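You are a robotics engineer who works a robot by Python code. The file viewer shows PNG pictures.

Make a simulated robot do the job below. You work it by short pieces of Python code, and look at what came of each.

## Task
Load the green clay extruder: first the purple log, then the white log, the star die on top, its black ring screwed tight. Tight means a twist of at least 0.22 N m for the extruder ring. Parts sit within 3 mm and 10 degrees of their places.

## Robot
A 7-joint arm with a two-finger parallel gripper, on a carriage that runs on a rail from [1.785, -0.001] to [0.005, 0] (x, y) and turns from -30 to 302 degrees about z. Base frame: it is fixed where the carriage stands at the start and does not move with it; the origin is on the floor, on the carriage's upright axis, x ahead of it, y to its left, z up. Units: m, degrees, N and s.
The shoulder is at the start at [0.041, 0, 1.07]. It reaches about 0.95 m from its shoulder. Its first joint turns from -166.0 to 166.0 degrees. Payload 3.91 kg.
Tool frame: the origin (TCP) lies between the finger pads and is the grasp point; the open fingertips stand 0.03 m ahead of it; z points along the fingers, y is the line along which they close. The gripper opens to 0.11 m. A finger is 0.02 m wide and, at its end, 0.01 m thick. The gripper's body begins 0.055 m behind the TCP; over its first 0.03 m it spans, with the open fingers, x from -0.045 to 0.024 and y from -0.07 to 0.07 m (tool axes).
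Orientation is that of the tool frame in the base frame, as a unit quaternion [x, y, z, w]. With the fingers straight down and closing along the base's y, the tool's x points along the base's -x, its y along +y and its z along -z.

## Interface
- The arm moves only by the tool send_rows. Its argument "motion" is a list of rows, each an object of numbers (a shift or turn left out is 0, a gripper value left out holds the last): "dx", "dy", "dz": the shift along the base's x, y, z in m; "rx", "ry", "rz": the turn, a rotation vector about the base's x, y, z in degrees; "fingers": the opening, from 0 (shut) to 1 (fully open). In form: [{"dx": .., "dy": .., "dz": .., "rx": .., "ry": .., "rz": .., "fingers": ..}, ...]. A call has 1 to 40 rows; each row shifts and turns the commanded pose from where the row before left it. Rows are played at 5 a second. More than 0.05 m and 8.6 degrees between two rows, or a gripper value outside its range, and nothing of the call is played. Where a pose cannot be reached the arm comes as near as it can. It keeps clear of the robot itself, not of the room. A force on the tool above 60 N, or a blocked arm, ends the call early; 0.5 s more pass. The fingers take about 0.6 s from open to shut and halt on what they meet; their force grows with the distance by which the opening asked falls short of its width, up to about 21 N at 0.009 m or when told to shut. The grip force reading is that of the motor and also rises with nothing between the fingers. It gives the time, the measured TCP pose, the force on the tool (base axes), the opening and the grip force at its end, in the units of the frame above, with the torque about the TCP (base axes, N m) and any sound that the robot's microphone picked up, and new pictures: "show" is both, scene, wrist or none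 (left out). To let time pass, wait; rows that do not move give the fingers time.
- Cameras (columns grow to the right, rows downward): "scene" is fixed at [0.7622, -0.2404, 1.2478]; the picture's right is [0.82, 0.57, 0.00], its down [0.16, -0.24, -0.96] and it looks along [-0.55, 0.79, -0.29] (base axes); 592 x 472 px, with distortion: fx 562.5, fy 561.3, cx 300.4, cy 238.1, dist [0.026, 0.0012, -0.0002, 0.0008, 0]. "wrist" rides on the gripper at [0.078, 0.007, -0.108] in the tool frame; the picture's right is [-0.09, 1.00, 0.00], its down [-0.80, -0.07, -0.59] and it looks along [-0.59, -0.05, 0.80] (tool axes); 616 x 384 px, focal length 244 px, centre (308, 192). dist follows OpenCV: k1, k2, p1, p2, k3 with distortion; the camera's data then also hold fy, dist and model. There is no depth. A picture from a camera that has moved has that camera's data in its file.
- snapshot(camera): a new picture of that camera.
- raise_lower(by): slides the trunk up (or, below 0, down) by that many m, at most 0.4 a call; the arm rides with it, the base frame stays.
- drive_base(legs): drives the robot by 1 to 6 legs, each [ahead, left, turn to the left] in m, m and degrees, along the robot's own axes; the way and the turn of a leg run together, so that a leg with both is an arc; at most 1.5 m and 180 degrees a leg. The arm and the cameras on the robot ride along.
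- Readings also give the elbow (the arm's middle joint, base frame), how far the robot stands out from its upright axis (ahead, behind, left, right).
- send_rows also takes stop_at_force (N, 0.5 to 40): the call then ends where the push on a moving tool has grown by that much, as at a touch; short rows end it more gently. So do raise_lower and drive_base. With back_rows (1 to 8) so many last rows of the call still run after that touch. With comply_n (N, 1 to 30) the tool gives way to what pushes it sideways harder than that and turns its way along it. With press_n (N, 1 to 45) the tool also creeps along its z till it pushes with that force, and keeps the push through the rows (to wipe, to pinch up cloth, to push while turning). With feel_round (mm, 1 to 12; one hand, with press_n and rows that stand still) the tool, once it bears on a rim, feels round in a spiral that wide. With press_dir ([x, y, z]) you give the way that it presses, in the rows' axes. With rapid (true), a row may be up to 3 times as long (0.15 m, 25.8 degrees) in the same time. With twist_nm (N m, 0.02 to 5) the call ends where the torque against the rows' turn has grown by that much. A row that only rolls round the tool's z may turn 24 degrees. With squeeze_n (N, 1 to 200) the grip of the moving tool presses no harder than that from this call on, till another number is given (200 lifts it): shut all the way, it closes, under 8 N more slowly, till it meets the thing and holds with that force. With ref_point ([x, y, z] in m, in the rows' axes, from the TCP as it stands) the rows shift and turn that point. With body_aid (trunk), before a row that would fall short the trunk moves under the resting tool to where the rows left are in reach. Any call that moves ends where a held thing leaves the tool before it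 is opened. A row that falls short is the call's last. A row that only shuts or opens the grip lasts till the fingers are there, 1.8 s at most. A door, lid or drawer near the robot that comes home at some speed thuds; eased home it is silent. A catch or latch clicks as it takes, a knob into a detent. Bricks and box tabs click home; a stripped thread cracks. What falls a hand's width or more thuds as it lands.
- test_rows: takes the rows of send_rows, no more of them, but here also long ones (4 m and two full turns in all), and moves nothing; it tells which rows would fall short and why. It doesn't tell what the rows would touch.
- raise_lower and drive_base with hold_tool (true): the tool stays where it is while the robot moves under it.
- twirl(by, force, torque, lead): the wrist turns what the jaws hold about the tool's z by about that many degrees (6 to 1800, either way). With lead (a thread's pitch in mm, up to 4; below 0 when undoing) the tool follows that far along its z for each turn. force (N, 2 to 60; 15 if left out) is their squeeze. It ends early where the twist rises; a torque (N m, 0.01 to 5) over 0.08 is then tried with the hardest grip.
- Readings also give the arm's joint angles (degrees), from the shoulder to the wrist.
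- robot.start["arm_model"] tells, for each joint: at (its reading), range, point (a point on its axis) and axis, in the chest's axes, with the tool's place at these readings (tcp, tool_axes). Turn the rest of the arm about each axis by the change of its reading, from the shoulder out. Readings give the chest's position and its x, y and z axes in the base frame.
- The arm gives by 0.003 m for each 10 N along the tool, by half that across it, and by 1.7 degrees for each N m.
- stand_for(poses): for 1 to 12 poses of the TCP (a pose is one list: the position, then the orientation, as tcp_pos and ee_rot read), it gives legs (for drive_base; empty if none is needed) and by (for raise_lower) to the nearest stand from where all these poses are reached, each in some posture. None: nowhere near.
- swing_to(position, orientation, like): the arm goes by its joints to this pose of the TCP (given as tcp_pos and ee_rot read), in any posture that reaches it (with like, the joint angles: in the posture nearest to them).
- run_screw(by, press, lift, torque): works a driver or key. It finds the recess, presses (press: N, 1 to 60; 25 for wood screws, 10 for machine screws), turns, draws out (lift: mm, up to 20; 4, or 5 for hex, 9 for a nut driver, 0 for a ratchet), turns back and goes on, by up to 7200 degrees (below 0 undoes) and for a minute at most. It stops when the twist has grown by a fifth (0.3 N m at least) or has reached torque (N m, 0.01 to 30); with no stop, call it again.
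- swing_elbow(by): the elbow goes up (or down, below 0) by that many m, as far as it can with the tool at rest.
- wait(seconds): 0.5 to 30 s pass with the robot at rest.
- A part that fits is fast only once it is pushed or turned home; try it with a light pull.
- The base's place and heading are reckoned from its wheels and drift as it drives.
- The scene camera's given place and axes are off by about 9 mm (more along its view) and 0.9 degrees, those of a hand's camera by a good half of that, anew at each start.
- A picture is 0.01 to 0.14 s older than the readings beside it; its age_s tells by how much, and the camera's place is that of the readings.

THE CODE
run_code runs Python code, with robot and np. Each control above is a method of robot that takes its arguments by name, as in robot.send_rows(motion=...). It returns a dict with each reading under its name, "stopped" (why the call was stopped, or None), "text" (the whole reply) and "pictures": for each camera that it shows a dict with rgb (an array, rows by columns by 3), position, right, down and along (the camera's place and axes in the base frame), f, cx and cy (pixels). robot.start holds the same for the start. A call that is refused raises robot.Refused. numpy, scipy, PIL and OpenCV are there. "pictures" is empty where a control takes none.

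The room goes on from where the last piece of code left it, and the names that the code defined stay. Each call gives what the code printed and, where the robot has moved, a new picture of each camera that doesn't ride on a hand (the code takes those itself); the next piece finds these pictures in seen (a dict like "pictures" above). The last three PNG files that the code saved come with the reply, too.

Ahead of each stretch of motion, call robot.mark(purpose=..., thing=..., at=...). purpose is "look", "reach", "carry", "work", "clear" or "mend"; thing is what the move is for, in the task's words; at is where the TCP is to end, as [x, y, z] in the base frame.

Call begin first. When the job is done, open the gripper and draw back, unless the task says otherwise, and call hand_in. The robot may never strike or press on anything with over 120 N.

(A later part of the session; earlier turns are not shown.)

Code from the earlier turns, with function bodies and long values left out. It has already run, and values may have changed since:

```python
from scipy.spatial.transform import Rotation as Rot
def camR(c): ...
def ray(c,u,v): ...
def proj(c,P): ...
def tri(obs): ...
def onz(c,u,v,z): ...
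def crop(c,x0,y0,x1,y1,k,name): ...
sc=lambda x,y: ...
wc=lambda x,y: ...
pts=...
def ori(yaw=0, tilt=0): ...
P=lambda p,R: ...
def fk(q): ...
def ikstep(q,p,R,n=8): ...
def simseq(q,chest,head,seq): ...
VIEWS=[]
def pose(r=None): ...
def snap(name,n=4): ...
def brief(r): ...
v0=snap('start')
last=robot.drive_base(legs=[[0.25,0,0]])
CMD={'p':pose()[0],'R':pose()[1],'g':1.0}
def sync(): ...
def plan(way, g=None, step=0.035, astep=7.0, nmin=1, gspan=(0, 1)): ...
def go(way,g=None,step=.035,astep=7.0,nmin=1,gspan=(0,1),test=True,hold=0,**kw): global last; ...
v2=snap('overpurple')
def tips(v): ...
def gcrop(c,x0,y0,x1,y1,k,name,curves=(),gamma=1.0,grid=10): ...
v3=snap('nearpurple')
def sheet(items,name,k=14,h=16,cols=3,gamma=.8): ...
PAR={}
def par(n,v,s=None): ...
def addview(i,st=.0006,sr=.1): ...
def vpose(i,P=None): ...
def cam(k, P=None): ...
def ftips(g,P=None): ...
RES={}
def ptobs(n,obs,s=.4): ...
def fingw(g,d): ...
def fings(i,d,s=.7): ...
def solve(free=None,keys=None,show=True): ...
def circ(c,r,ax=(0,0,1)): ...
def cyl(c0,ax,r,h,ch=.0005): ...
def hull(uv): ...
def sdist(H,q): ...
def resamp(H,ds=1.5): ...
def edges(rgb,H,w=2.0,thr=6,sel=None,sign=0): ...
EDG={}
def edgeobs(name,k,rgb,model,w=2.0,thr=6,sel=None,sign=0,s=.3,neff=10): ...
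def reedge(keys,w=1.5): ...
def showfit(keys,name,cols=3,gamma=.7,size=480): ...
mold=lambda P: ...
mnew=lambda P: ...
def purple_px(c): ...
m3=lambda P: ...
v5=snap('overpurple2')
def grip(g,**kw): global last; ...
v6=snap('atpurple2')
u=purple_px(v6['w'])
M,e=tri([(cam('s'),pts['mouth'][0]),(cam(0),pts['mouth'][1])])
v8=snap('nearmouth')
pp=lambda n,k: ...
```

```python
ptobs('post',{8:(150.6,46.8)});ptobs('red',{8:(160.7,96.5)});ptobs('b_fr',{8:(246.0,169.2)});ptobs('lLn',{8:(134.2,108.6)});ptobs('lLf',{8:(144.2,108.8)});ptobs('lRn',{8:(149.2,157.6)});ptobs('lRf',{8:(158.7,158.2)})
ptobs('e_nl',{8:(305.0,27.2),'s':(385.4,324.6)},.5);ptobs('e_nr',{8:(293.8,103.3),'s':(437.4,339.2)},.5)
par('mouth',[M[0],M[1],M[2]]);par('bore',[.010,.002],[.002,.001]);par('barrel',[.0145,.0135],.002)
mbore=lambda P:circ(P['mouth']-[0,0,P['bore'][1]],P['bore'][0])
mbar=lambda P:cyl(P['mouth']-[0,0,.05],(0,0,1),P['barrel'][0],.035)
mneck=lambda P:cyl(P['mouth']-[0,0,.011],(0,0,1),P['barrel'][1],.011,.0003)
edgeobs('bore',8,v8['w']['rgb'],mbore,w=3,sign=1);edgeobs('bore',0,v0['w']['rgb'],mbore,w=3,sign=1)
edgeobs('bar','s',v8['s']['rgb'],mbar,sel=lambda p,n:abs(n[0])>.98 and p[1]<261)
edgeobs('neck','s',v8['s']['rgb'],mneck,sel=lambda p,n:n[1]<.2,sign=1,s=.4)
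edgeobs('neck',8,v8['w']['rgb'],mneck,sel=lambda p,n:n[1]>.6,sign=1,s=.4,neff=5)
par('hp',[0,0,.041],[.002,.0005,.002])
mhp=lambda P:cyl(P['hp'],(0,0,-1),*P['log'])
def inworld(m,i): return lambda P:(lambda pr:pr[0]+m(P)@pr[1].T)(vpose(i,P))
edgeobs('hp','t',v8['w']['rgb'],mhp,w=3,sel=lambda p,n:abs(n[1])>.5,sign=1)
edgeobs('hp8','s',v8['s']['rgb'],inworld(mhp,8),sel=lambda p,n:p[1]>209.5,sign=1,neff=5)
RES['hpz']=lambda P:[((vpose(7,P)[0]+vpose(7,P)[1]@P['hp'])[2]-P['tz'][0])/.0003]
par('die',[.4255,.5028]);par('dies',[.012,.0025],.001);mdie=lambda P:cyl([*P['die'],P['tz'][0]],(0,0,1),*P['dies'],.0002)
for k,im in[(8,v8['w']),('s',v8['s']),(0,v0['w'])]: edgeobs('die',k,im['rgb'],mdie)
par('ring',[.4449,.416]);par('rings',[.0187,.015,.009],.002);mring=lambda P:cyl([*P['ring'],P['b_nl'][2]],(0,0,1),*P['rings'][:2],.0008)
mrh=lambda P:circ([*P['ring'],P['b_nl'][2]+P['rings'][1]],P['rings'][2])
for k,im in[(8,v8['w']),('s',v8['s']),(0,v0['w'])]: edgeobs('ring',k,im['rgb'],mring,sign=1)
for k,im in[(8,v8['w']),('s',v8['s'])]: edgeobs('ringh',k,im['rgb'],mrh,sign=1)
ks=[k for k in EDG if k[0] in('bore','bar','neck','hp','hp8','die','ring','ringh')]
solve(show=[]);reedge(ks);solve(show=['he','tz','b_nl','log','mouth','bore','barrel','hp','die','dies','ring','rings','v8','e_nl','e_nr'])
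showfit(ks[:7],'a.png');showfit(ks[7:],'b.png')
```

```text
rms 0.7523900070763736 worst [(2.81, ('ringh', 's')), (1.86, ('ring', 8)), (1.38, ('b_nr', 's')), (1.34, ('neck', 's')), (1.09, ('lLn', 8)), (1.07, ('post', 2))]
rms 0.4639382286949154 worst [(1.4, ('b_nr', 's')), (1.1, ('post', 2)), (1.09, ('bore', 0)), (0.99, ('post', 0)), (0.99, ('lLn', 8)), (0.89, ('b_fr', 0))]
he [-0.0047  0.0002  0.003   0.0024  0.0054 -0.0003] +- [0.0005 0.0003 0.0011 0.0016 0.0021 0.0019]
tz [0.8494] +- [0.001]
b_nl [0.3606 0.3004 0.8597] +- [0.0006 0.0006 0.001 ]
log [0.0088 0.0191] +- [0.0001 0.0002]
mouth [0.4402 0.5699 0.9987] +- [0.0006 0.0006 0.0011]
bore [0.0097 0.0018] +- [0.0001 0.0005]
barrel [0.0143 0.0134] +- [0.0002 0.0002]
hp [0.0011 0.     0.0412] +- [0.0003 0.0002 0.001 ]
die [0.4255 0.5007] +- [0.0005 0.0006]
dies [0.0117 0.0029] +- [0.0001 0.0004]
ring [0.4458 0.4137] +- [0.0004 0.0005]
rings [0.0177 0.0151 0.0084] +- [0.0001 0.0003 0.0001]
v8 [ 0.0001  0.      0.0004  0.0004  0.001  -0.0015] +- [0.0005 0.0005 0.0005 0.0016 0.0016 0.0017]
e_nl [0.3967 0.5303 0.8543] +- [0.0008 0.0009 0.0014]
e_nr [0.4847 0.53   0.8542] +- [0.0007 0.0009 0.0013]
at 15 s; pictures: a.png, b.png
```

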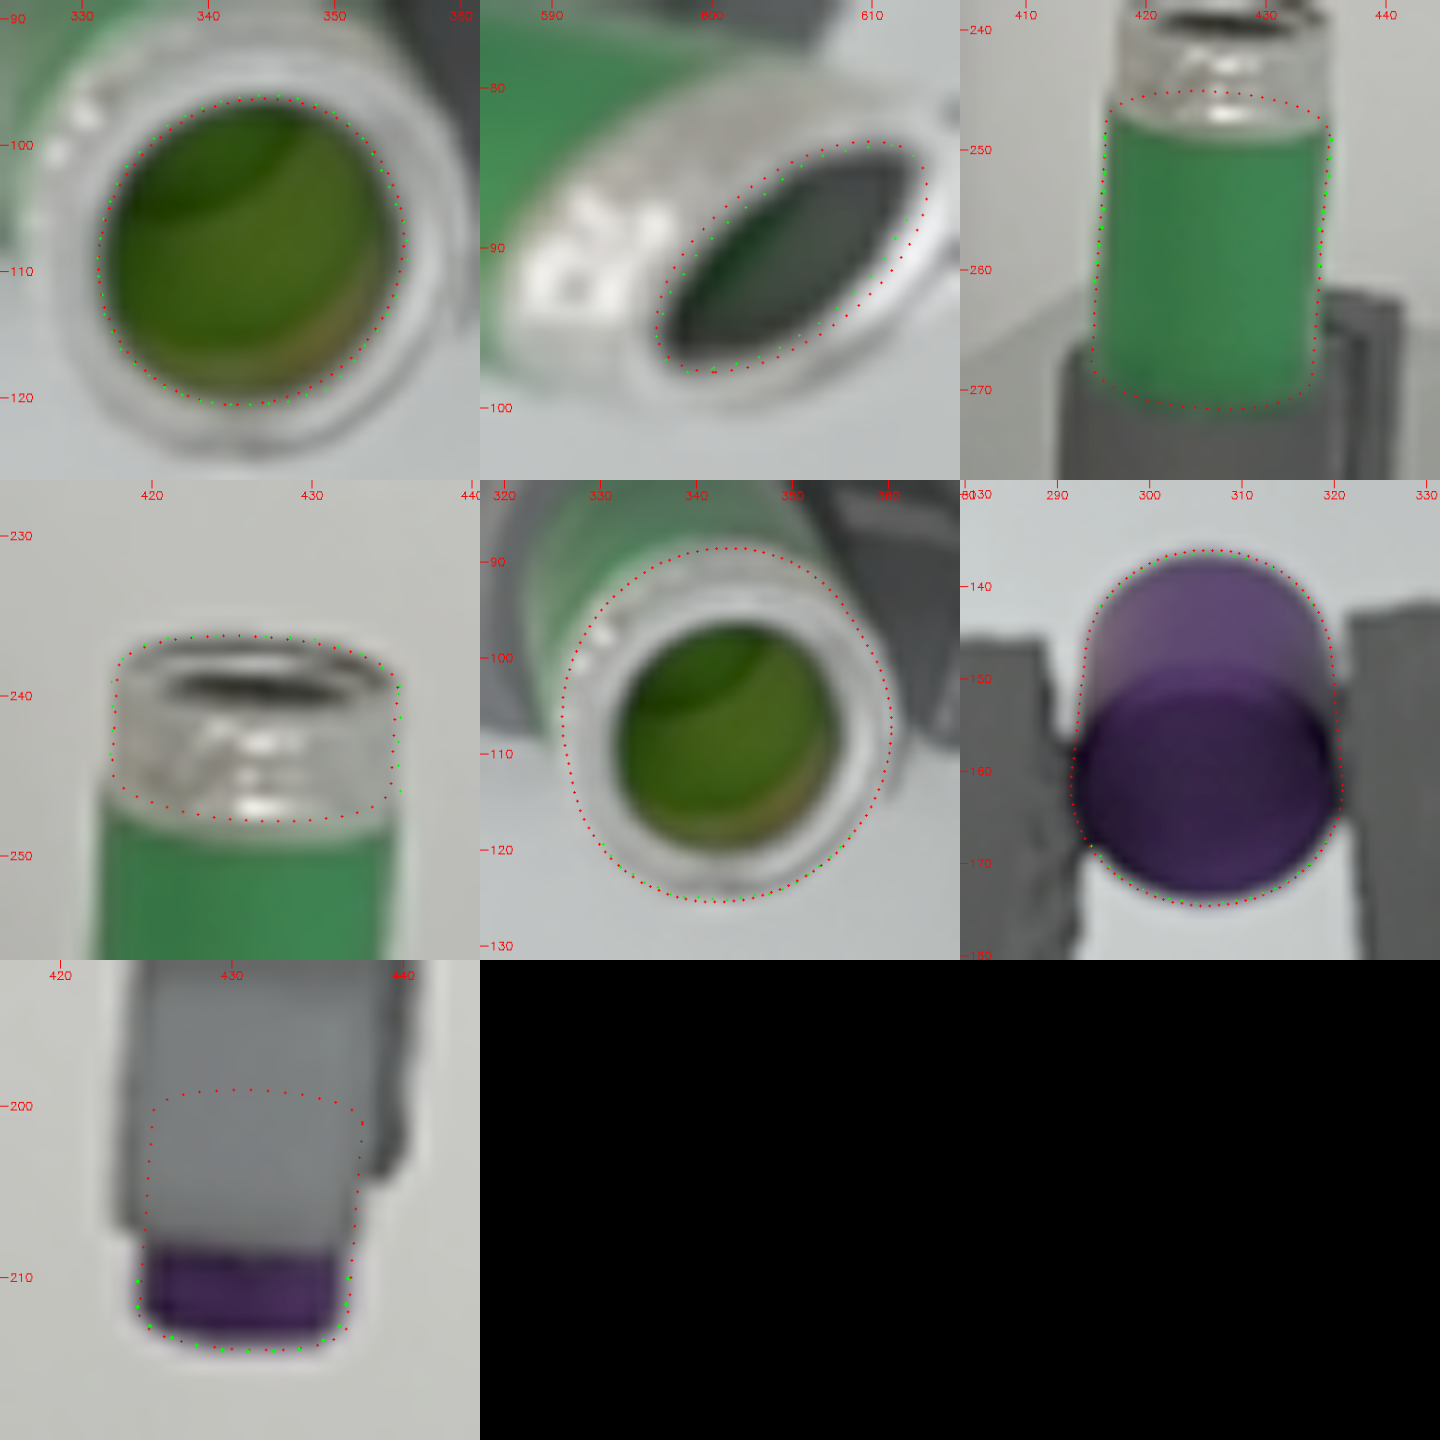

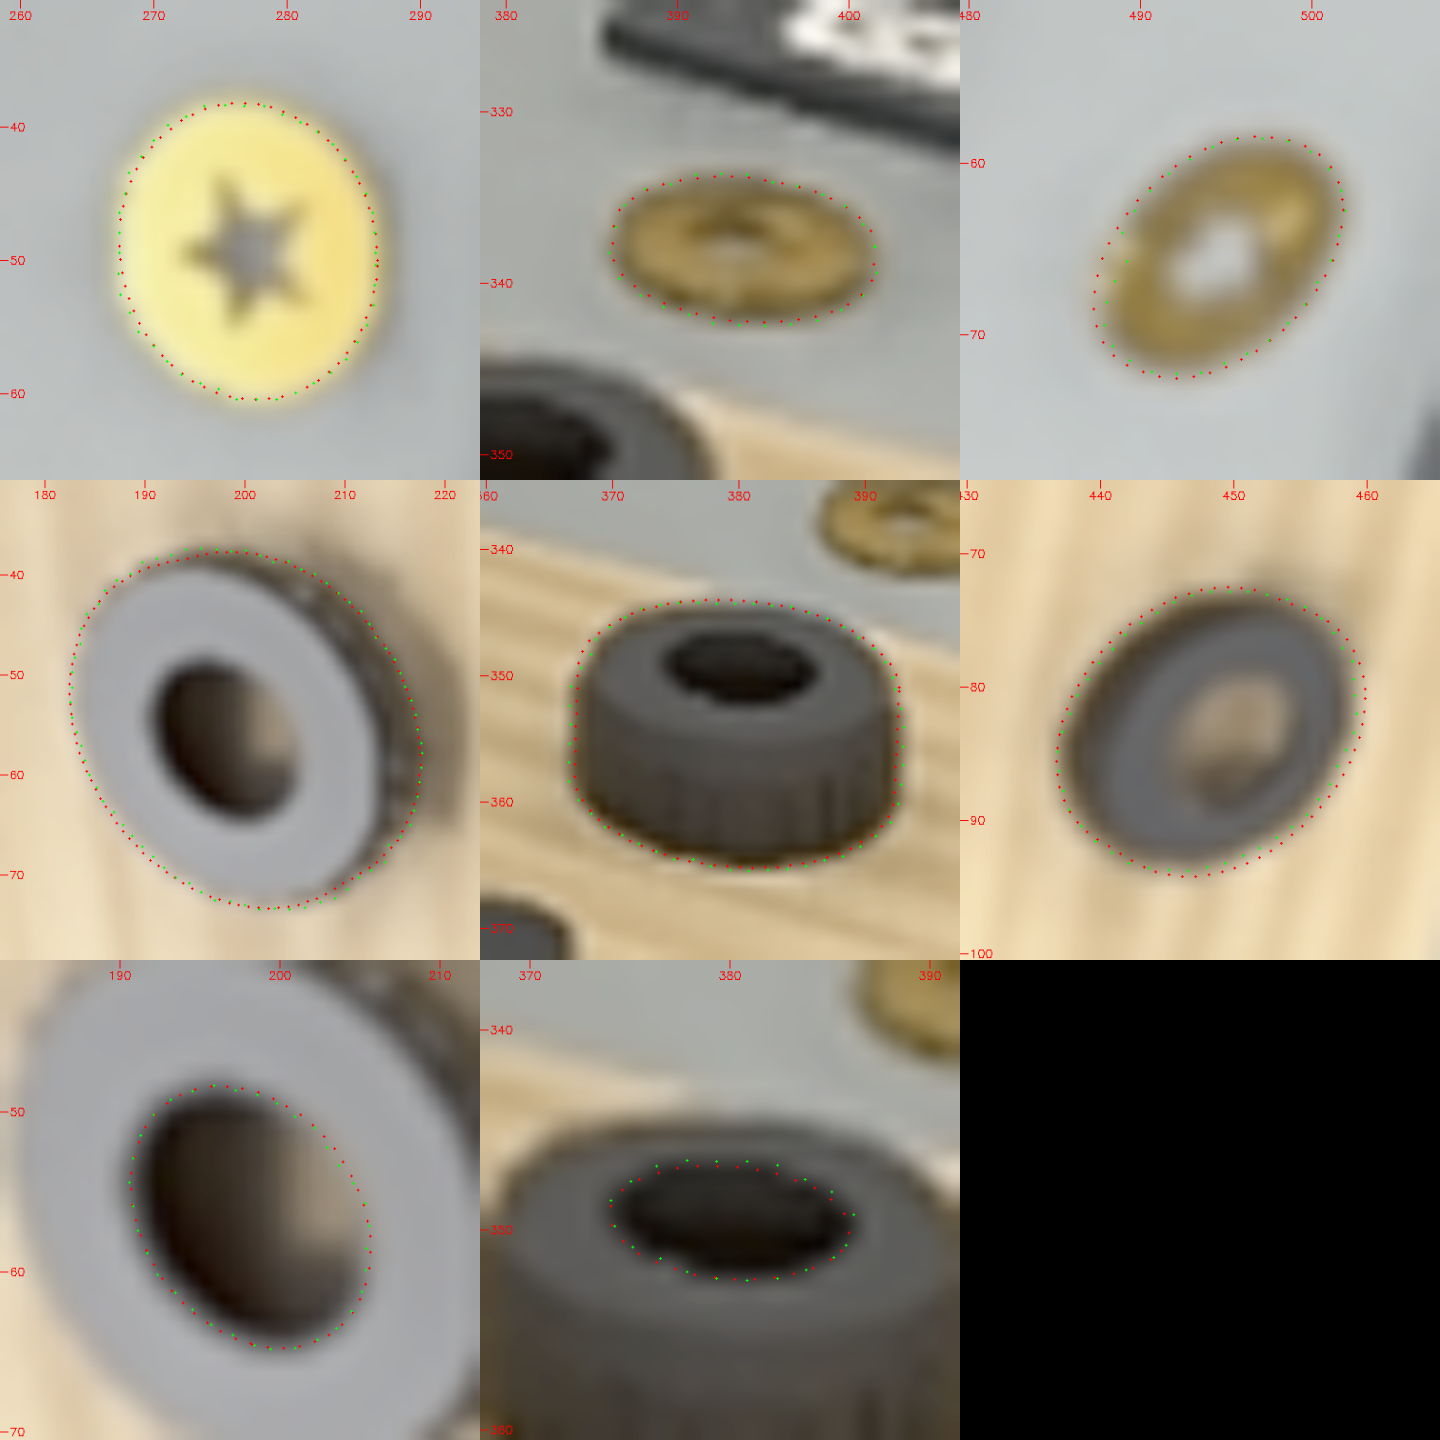

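```python
def resync(i):
    p,Rm=vpose(i);print('cmd offset',(p-CMD['p'])*1000,(Rot.from_matrix(Rm)*CMD['R'].inv()).as_rotvec(degrees=True));CMD['p']=p.copy()
resync(8)
R=ori(0);tgt=PAR['mouth']+[0,0,.012]-R.apply(PAR['hp'])
go([(tgt+[.002,-.004,.014],ori(3)),(tgt,R)],step=.018)
v9=snap('overmouth');addview(9)
gcrop(v9['w'],260,90,350,185,12,'a.png',[resamp(hull(proj(cam(9),mbore(PAR))),1)[0]],.8,5)
gcrop(v9['s'],405,210,450,265,18,'b.png',[resamp(hull(proj(cam('s'),inworld(mhp,9)(PAR))),1)[0]],.8,5)
crop(v9['w'],0,0,616,384,2,'c.png')
```

```text
cmd offset [ 0.6232  0.565  -0.3311] [0.3019 0.2583 0.2303]
{'t': 16.7, 'stopped': None, 'tcp_pos': [0.44, 0.57, 1.0529], 'ee_rot': [-0.001, 1.0, 0.0, -0.002], 'wrist_force': [-0.5, -0.2, -0.3], 'ft_torque': [0.02, 0.0, 0.01], 'gripper_width': 0.0176, 'grasp_force': 7.9, 'joint angles': [-68.9, 34.4, 9.8, 79.0, -5.9, 67.1, 79.0]}
   joints allow a turn about the tool's z of: [110.0, -280.0]
   err mm [-1.3269  0.1263  0.9232] deg [0.     0.2292 0.1146]
at 17 s; pictures: scene, a.png, b.png, c.png
```

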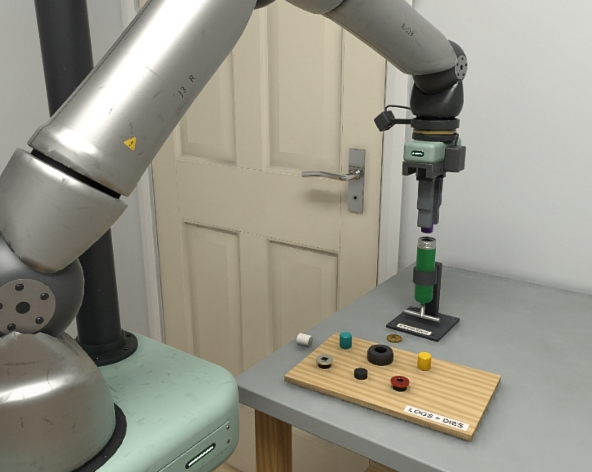

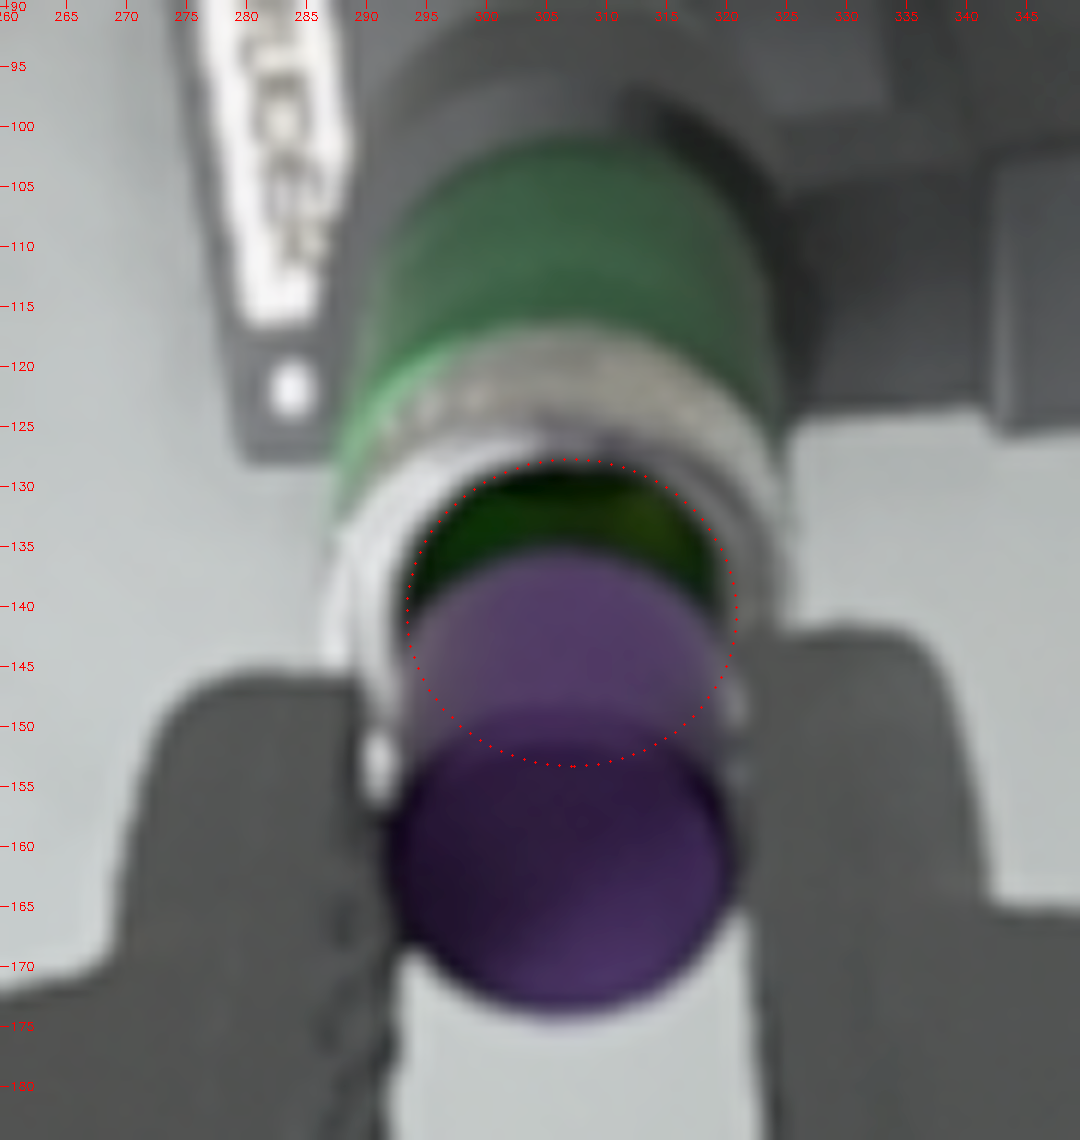

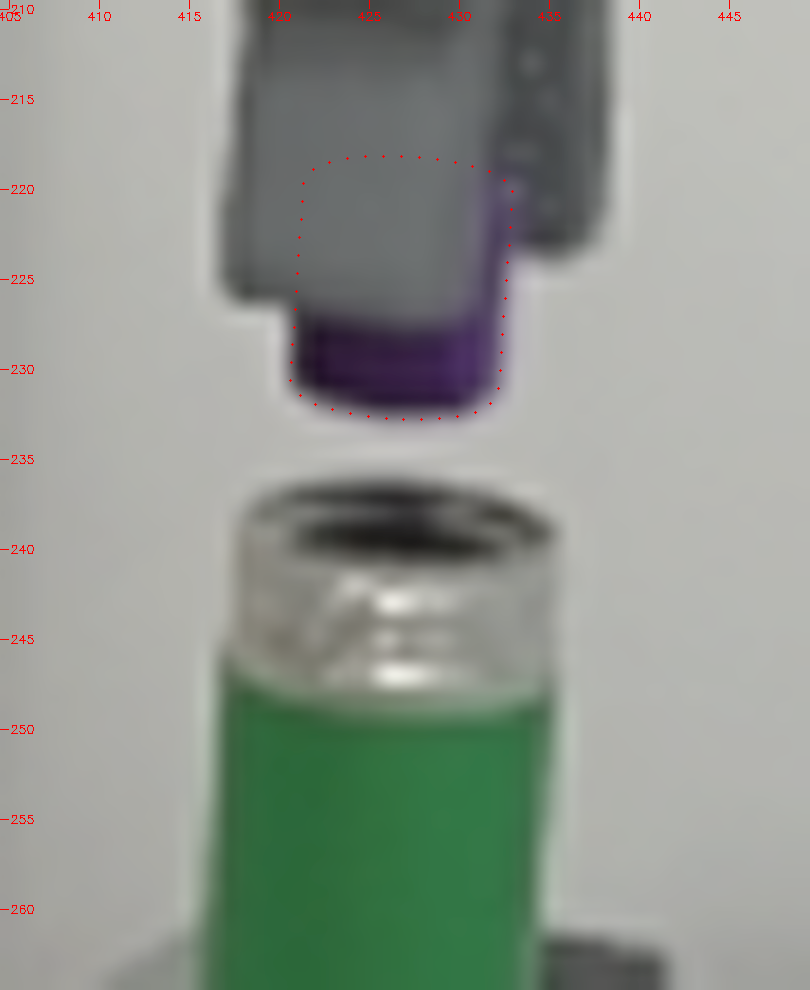

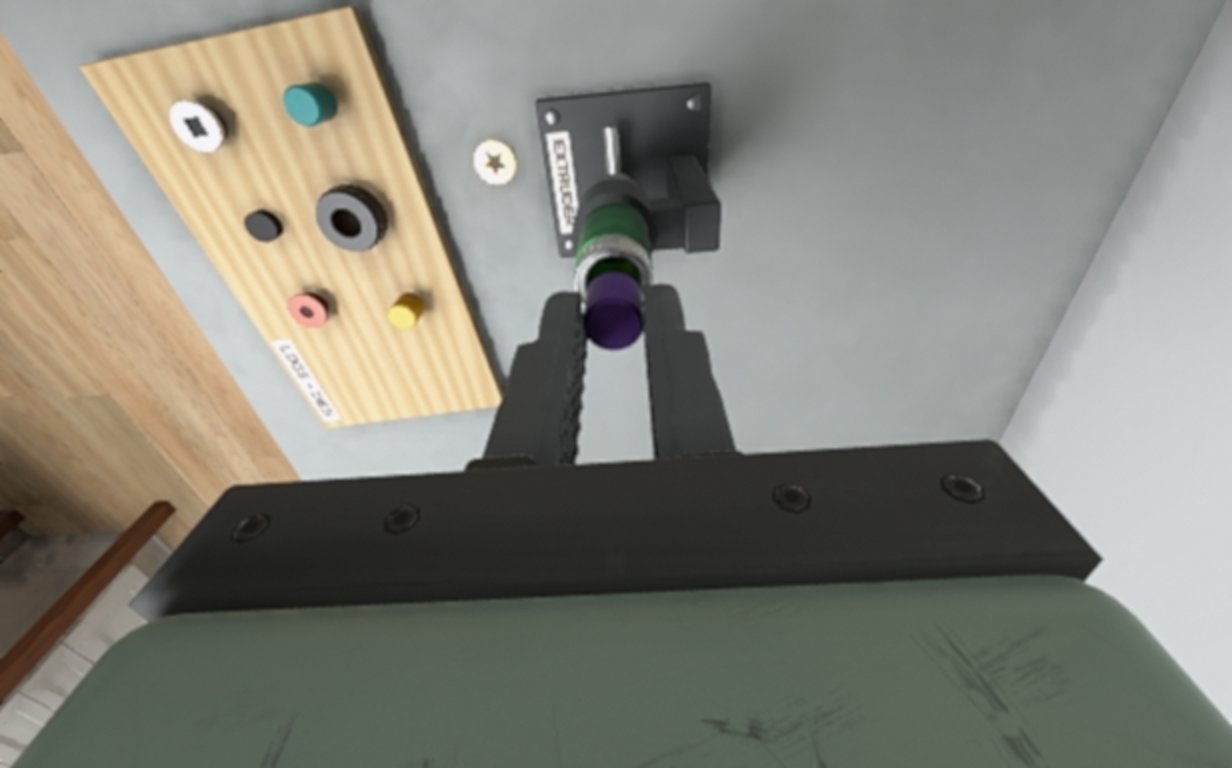

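```python
edgeobs('bore',9,v9['w']['rgb'],mbore,sign=1,sel=lambda p,n:p[1]<139.5)
edgeobs('hp9','s',v9['s']['rgb'],inworld(mhp,9),sel=lambda p,n:p[1]>228,sign=1,neff=6)
edgeobs('die',9,v9['w']['rgb'],mdie);edgeobs('ring',9,v9['w']['rgb'],mring,sign=1);edgeobs('ringh',9,v9['w']['rgb'],mrh,sign=1)
edgeobs('bore',0,v0['w']['rgb'],mbore,w=2,sign=1,s=.8,sel=lambda p,n:n[0]+n[1]>-.3)
ks=[('bore',9),('hp9','s'),('die',9),('ring',9),('ringh',9)]
solve(show=[]);reedge(ks);solve(show=['he','tz','mouth','bore','hp','die','ring','v9']);showfit(ks,'a.png')
p,Rm=vpose(9);print('log bottom - mouth mm',(p+Rm@PAR['hp']-PAR['mouth'])*1000,p)
```

```text
rms 0.4249784616748984 worst [(1.4, ('b_nr', 's')), (1.04, ('post', 2)), (1.01, ('lLn', 8)), (0.98, ('post', 0)), (0.88, ('b_fr', 0)), (0.85, ('lLf', 8))]
rms 0.42472406108712424 worst [(1.4, ('b_nr', 's')), (1.04, ('post', 2)), (1.01, ('lLn', 8)), (0.98, ('post', 0)), (0.89, ('b_fr', 0)), (0.85, ('lLf', 8))]
he [-0.0045  0.0001  0.003   0.0022  0.0043 -0.0008] +- [0.0005 0.0003 0.0011 0.0015 0.002  0.0017]
tz [0.8495] +- [0.001]
mouth [0.4404 0.5698 0.9985] +- [0.0005 0.0005 0.001 ]
bore [0.0099 0.0022] +- [0.0001 0.0005]
hp [0.0011 0.     0.0413] +- [0.0003 0.0002 0.001 ]
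die [0.4257 0.5005] +- [0.0005 0.0005]
ring [0.4459 0.4135] +- [0.0004 0.0004]
v9 [-0.0001  0.0004 -0.0001  0.0003 -0.0017  0.0013] +- [0.0004 0.0005 0.0004 0.0013 0.0017 0.0016]
log bottom - mouth mm [-1.1753  0.2313 11.9244] [0.4403 0.57   1.0517]
at 17 s; pictures: a.png
```

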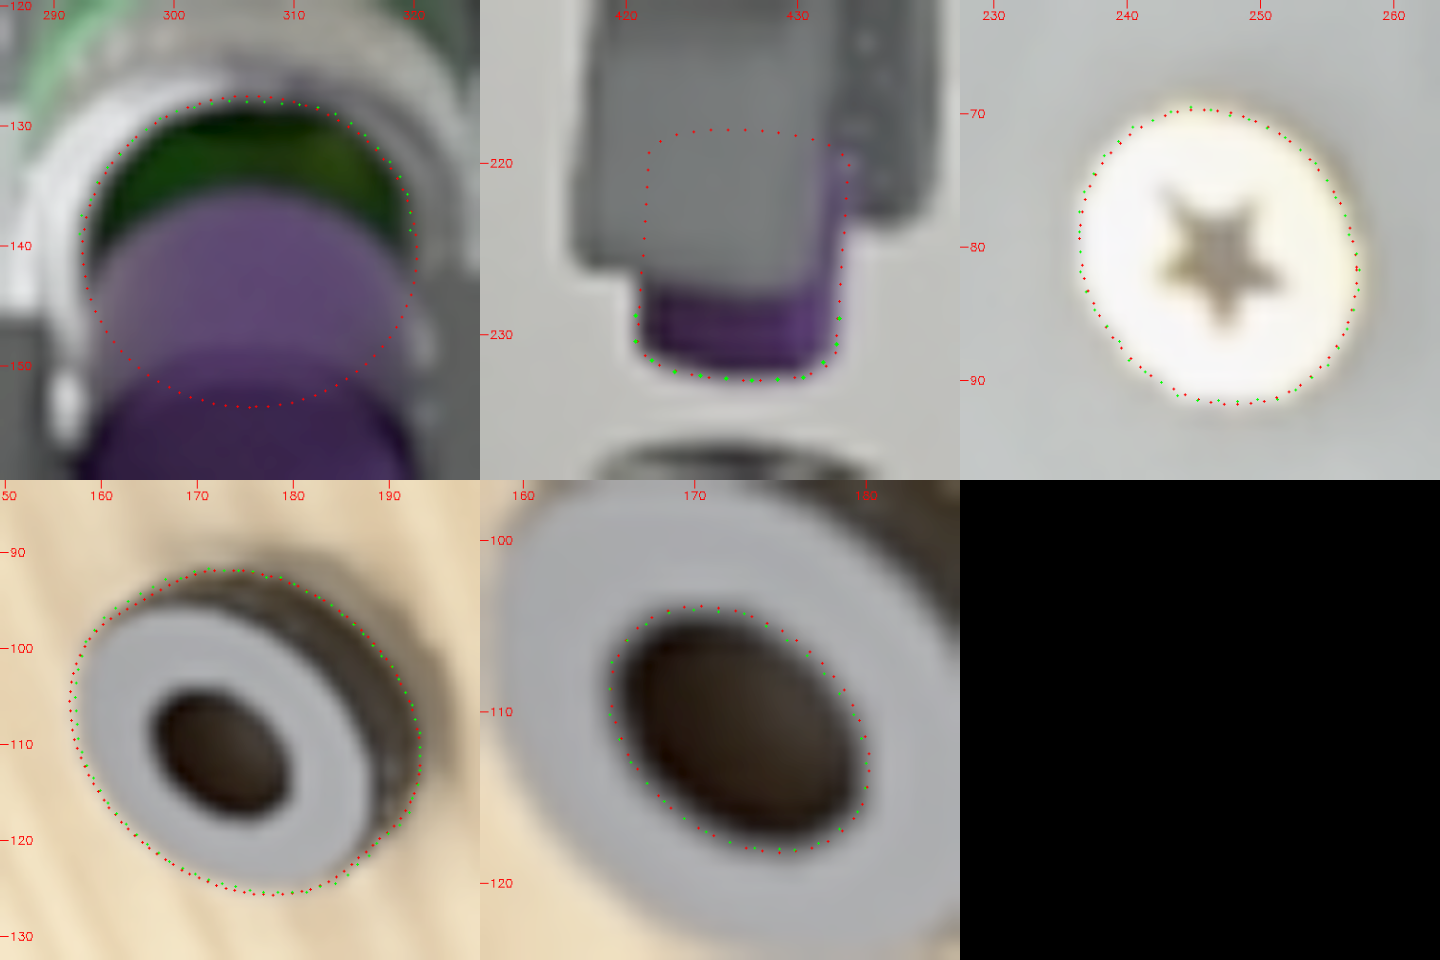

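```python
resync(9);c=CMD['p'].copy()
go([(c+[.0011,-.0002,-.007],None),(c+[.0011,-.0002,-.0213],None)],step=.004,stop_at_force=3)
v10=snap('inmouth');addview(10)
gcrop(v10['w'],260,100,350,190,11,'a.png',[resamp(hull(proj(cam(10),mbore(PAR))),1)[0]],.8,5)
gcrop(v10['s'],405,210,450,265,18,'b.png',[resamp(hull(proj(cam('s'),inworld(mhp,10)(PAR))),1)[0]],.8,5)
```

```text
cmd offset [-0.9918  0.1243 -0.2371] [-0.0387  0.014   0.2699]
{'t': 18.5, 'stopped': None, 'tcp_pos': [0.4418, 0.5695, 1.0315], 'ee_rot': [0.002, 1.0, 0.0, -0.001], 'wrist_force': [0.0, -0.5, -0.6], 'ft_torque': [0.01, -0.02, -0.01], 'gripper_width': 0.0176, 'grasp_force': 8.2, 'joint angles': [-68.9, 35.6, 9.5, 80.6, -6.1, 64.3, 79.4]}
   joints allow a turn about the tool's z of: [120.0, -280.0]
   err mm [ 0.3649 -0.298   1.0603] deg [ 0.      0.1146 -0.2292]
at 19 s; pictures: scene, a.png, b.png
```

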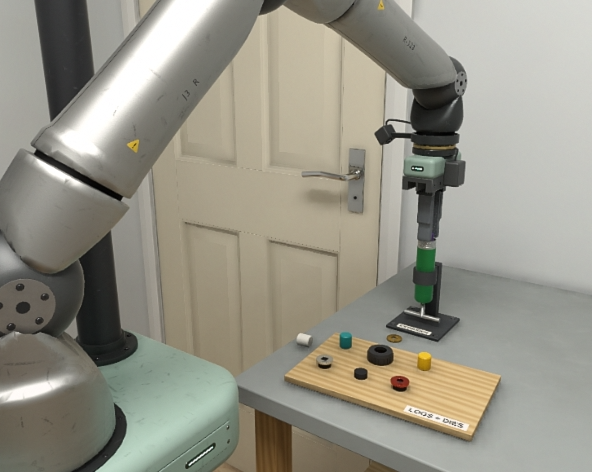

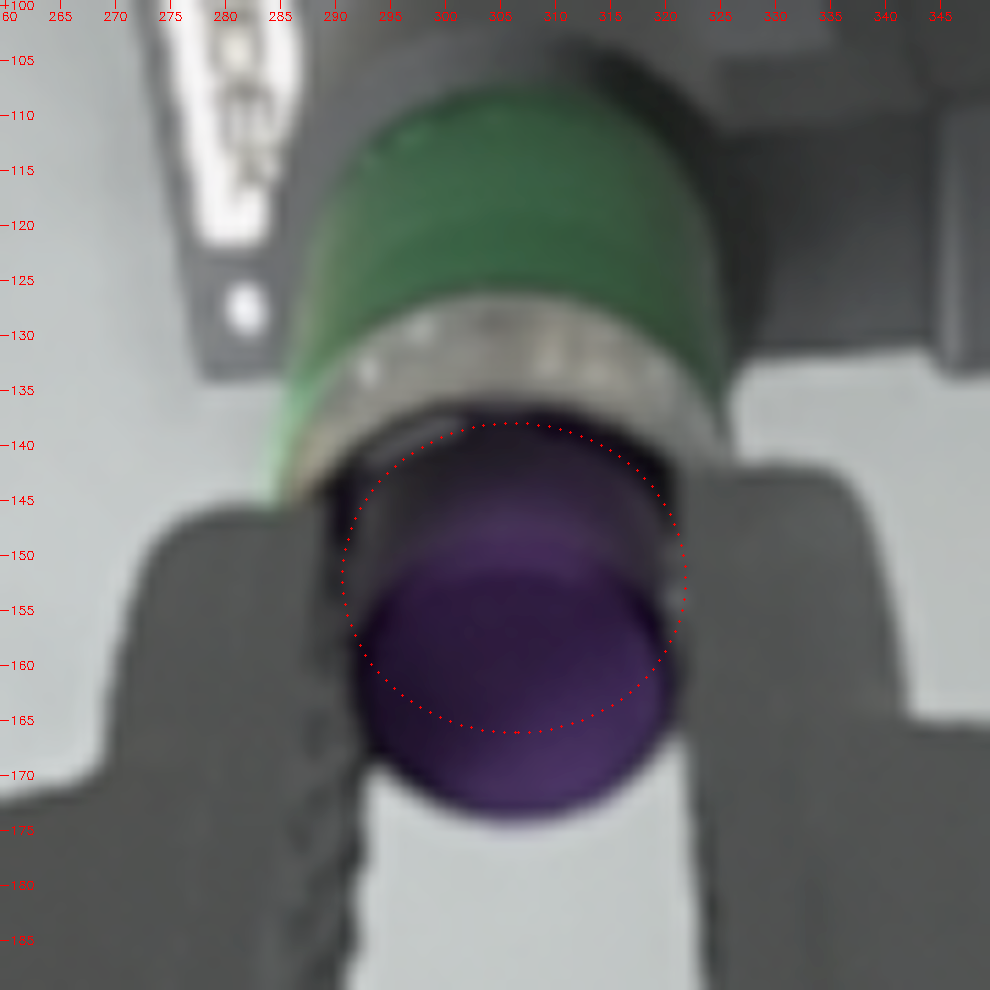

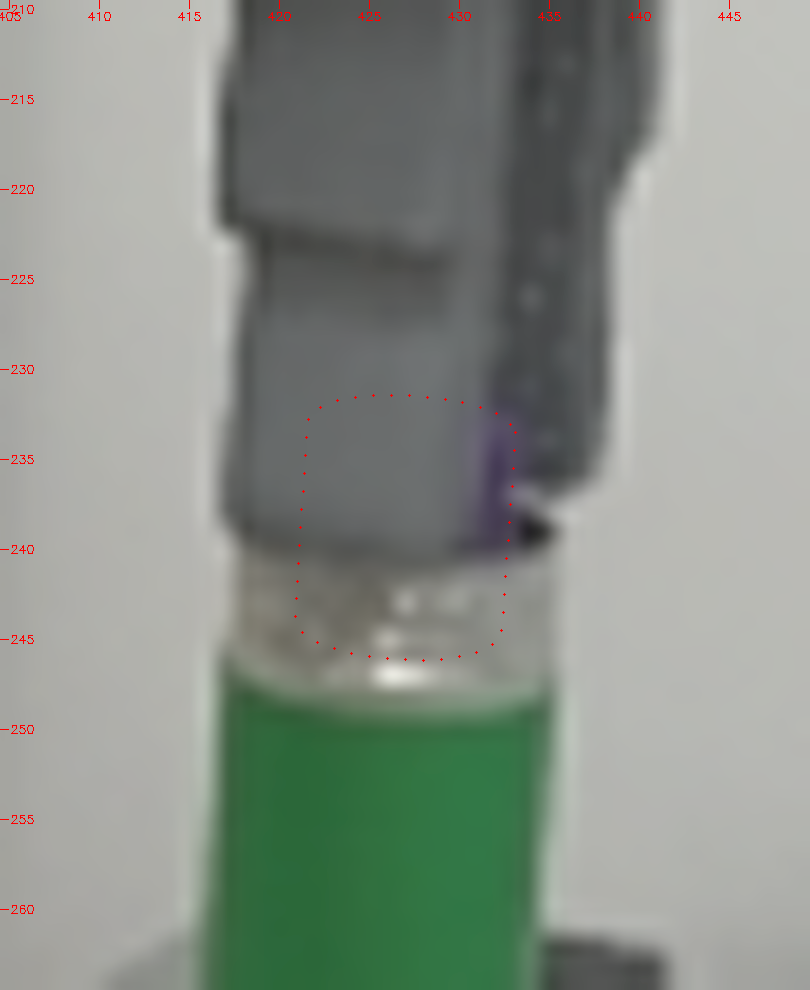

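```python
robot.mark(purpose='clear',thing='purple log',at=[float(x) for x in CMD['p']])
grip(.036/.11)
v11=snap('released');addview(11)
gcrop(v11['w'],260,100,350,190,11,'a.png',[],.6,5)
par('white',[.322,.406,0.0]);
def wax(P): a=P['white'][2];return np.array([np.cos(a),np.sin(a),0])
mwh=lambda P:cyl(np.array([*P['white'][:2],P['tz'][0]+.009])-wax(P)*P['wlog'][1]/2,wax(P),*P['wlog'])
par('wlog',[.009,.02],.0005)
print(tri([(cam('s'),(304.3,339.5)),(cam(2),wc(1009,396)),(cam(3),wc(1079,477))]))
PAR['white'][:2]=tri([(cam('s'),(304.3,339.5)),(cam(2),wc(1009,396)),(cam(3),wc(1079,477))])[0][:2]
for k,im in[('s',v11['s']),(2,v2['w']),(3,v3['w']),(0,v0['w'])]: edgeobs('white',k,im['rgb'],mwh,s=.4)
ks=[k for k in EDG if k[0]=='white']
solve(['white','wlog'],ks,show=[]);reedge(ks);solve(['white','wlog'],ks);showfit(ks,'b.png',2);print(np.degrees(PAR['white'][2]))
```

```text
{'t': 19.1, 'stopped': None, 'tcp_pos': [0.4424, 0.5705, 1.0317], 'ee_rot': [0.002, 1.0, 0.0, -0.001], 'wrist_force': [0.3, -0.1, 0.2], 'ft_torque': [0.0, 0.0, 0.0], 'gripper_width': 0.0358, 'grasp_force': 0.1, 'joint angles': [-68.9, 35.5, 9.5, 80.5, -6.0, 64.4, 79.4]}
   mean force: [-0.28, 0.3, 0.17]
   joints allow a turn about the tool's z of: [120.0, -280.0]
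(array([0.3236, 0.4024, 0.8599]), [0.0007, 0.0004, 0.0006])
rms 0.6135352907092403 worst [(0.8, ('white', 's')), (0.77, ('white', 0)), (0.52, ('white', 3)), (0.47, ('white', 2))]
rms 0.6214809472084457 worst [(0.76, ('white', 's')), (0.76, ('white', 0)), (0.53, ('white', 2)), (0.53, ('white', 3))]
white [0.3228 0.4037 0.0024] +- [0.0001 0.0001 0.0251]
wlog [0.0083 0.0203] +- [0.0001 0.0003]
0.13787766406244764
at 19 s; pictures: scene, a.png, b.png
```

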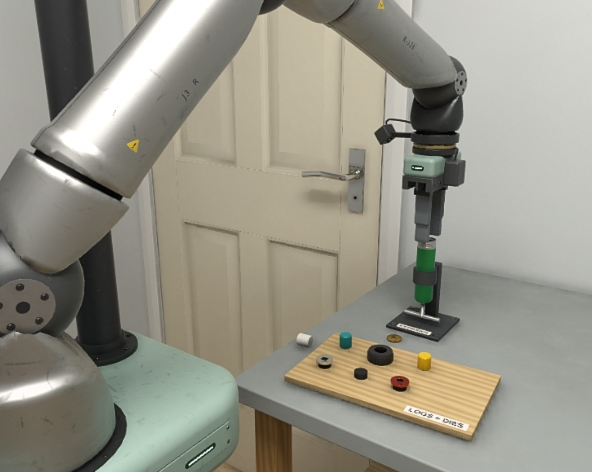

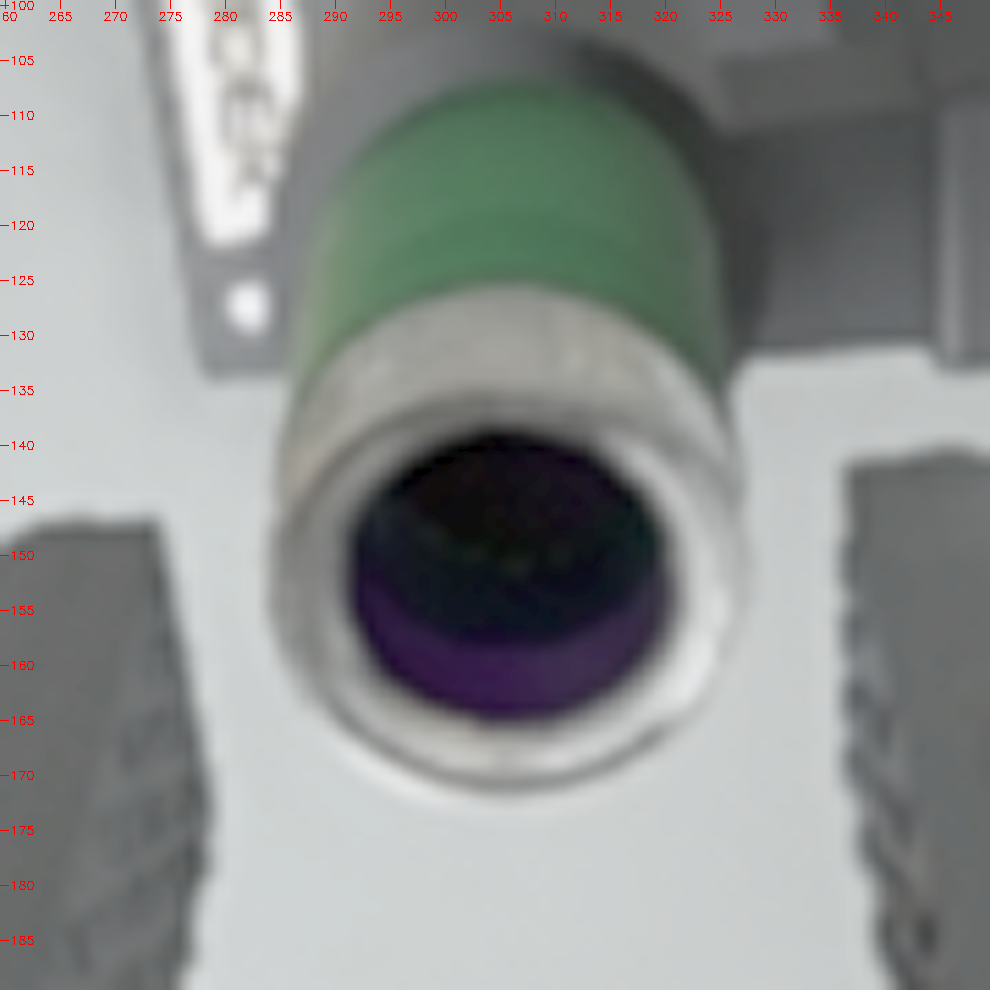

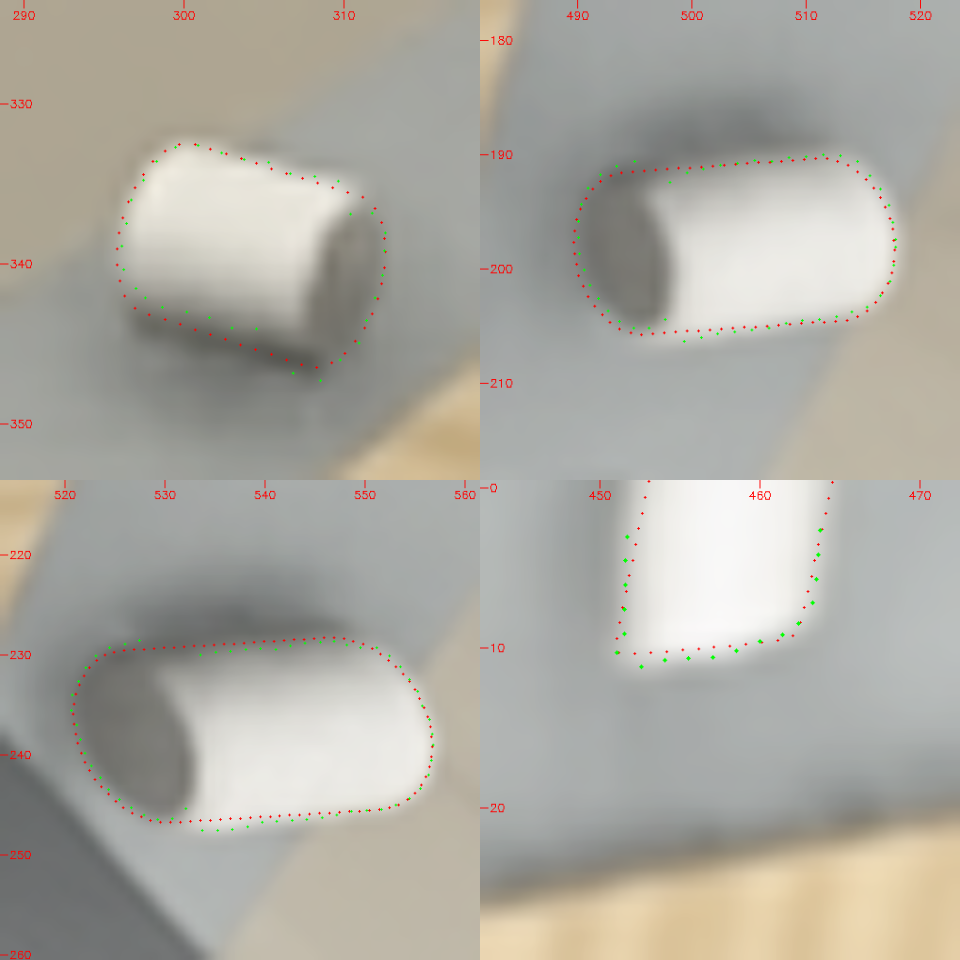

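```python
edgeobs('bore',11,v11['w']['rgb'],mbore,sign=1);edgeobs('neck',11,v11['w']['rgb'],mneck,sel=lambda p,n:n[1]>.5,sign=1,s=.4,neff=5)
edgeobs('die',11,v11['w']['rgb'],mdie);edgeobs('ringh',11,v11['w']['rgb'],mrh,sign=1)
solve(show=['he','fing','tz','mouth','bore','barrel','white','v11']);resync(11)
def wgrasp(h=.002,xa=-.0165):
    R=ori(np.degrees(PAR['white'][2]),-25);A=np.array([*PAR['white'][:2],PAR['tz'][0]+h])+xa*wax(PAR)
    return A-R.apply([.0098,0,PAR['fing'][0]]),R
g,R=wgrasp();print(g)
print(robot.stand_for(poses=[P(g,R),P([.47,.57,1.02],ori(0,65)),P([.47,.57,1.06],ori(0,65))])['text'])
simseq(np.array(last['joint angles']),np.array([.248,0,1.071]),0,[('wpick',g,R),('mid',[.34,.43,1.02],ori(0,5)),('wplace',[.47,.57,1.04],ori(0,65)),('wplace2',[.47,.57,1.04],ori(-20,65))])
robot.mark(purpose='reach',thing='white log',at=[float(x) for x in g])
c=CMD['p'].copy()
go([(c+[-.006,-.006,.028],ori(0,-2)),([.35,.46,1.03],ori(0,-14)),(g+[-.012,0,.04],R)],g=.04/.11)
v12=snap('nearwhite');addview(12)
gcrop(v12['w'],230,80,390,200,8,'a.png',[resamp(hull(proj(cam(12),mwh(PAR))),1)[0],proj(cam('t'),ftips(v12['g']))],.9)
crop(v12['w'],0,0,616,384,2,'b.png')
```

```text
rms 0.4347074614644412 worst [(1.37, ('b_nr', 's')), (1.23, ('post', 2)), (1.02, ('post', 0)), (0.98, ('lLn', 8)), (0.86, ('b_fr', 0)), (0.86, ('lLf', 8))]
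he [-0.0044  0.0002  0.0028  0.0024  0.0044 -0.0005] +- [0.0005 0.0003 0.0011 0.0014 0.0017 0.0015]
fing [0.0298 0.0096 0.0012] +- [0.0009 0.0001 0.0002]
tz [0.8495] +- [0.0009]
mouth [0.4403 0.57   0.9984] +- [0.0004 0.0004 0.001 ]
bore [0.0099 0.002 ] +- [0.0001 0.0004]
barrel [0.0143 0.0133] +- [0.0002 0.0002]
white [0.323  0.4037 0.0033] +- [0.0006 0.0005 0.027 ]
v11 [ 0.0002 -0.0006 -0.      0.0006 -0.0008  0.0004] +- [0.0004 0.0004 0.0004 0.0013 0.0015 0.0014]
cmd offset [0.3615 0.2838 0.1534] [ 0.0421  0.0388 -0.2037]
[0.3028 0.4036 0.8826]
legs: [[0.2223, 0.0008, 0.0]]
by: 0.0
  wpick    [-107.   31.   -8.  125.  -37.   35.  133.] err 0.0000 elbow [0.23 0.22 1.38] wrist [0.22 0.4  1.07]
  mid      [-72.  15.  10. 115.   3.  51.  80.] err 0.0000 elbow [0.32 0.13 1.43] wrist [0.36 0.43 1.22]
  wplace   [-45.  59.  25.  59.  35.  98.  59.] err 0.0000 elbow [0.52 0.26 1.24] wrist [0.66 0.57 1.13]
  wplace2  [-36.  51.  32.  78.  41.  75.  62.] err 0.0000 elbow [0.53 0.2  1.28] wrist [0.64 0.51 1.13]
{'t': 21.7, 'stopped': None, 'tcp_pos': [0.2908, 0.4036, 0.9245], 'ee_rot': [-0.003, 0.976, 0.001, 0.217], 'wrist_force': [-0.6, 0.1, 0.2], 'ft_torque': [0.03, 0.0, 0.01], 'gripper_width': 0.0387, 'grasp_force': 0.0, 'joint angles': [-99.2, 25.0, 3.4, 124.0, -39.3, 43.6, 133.7]}
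   joints allow a turn about the tool's z of: [0.0, -330.0]
   err mm [ 0.0463 -0.0104  1.871 ] deg [ 0.0376 -0.07    0.1726]
at 22 s; pictures: scene, a.png, b.png
```

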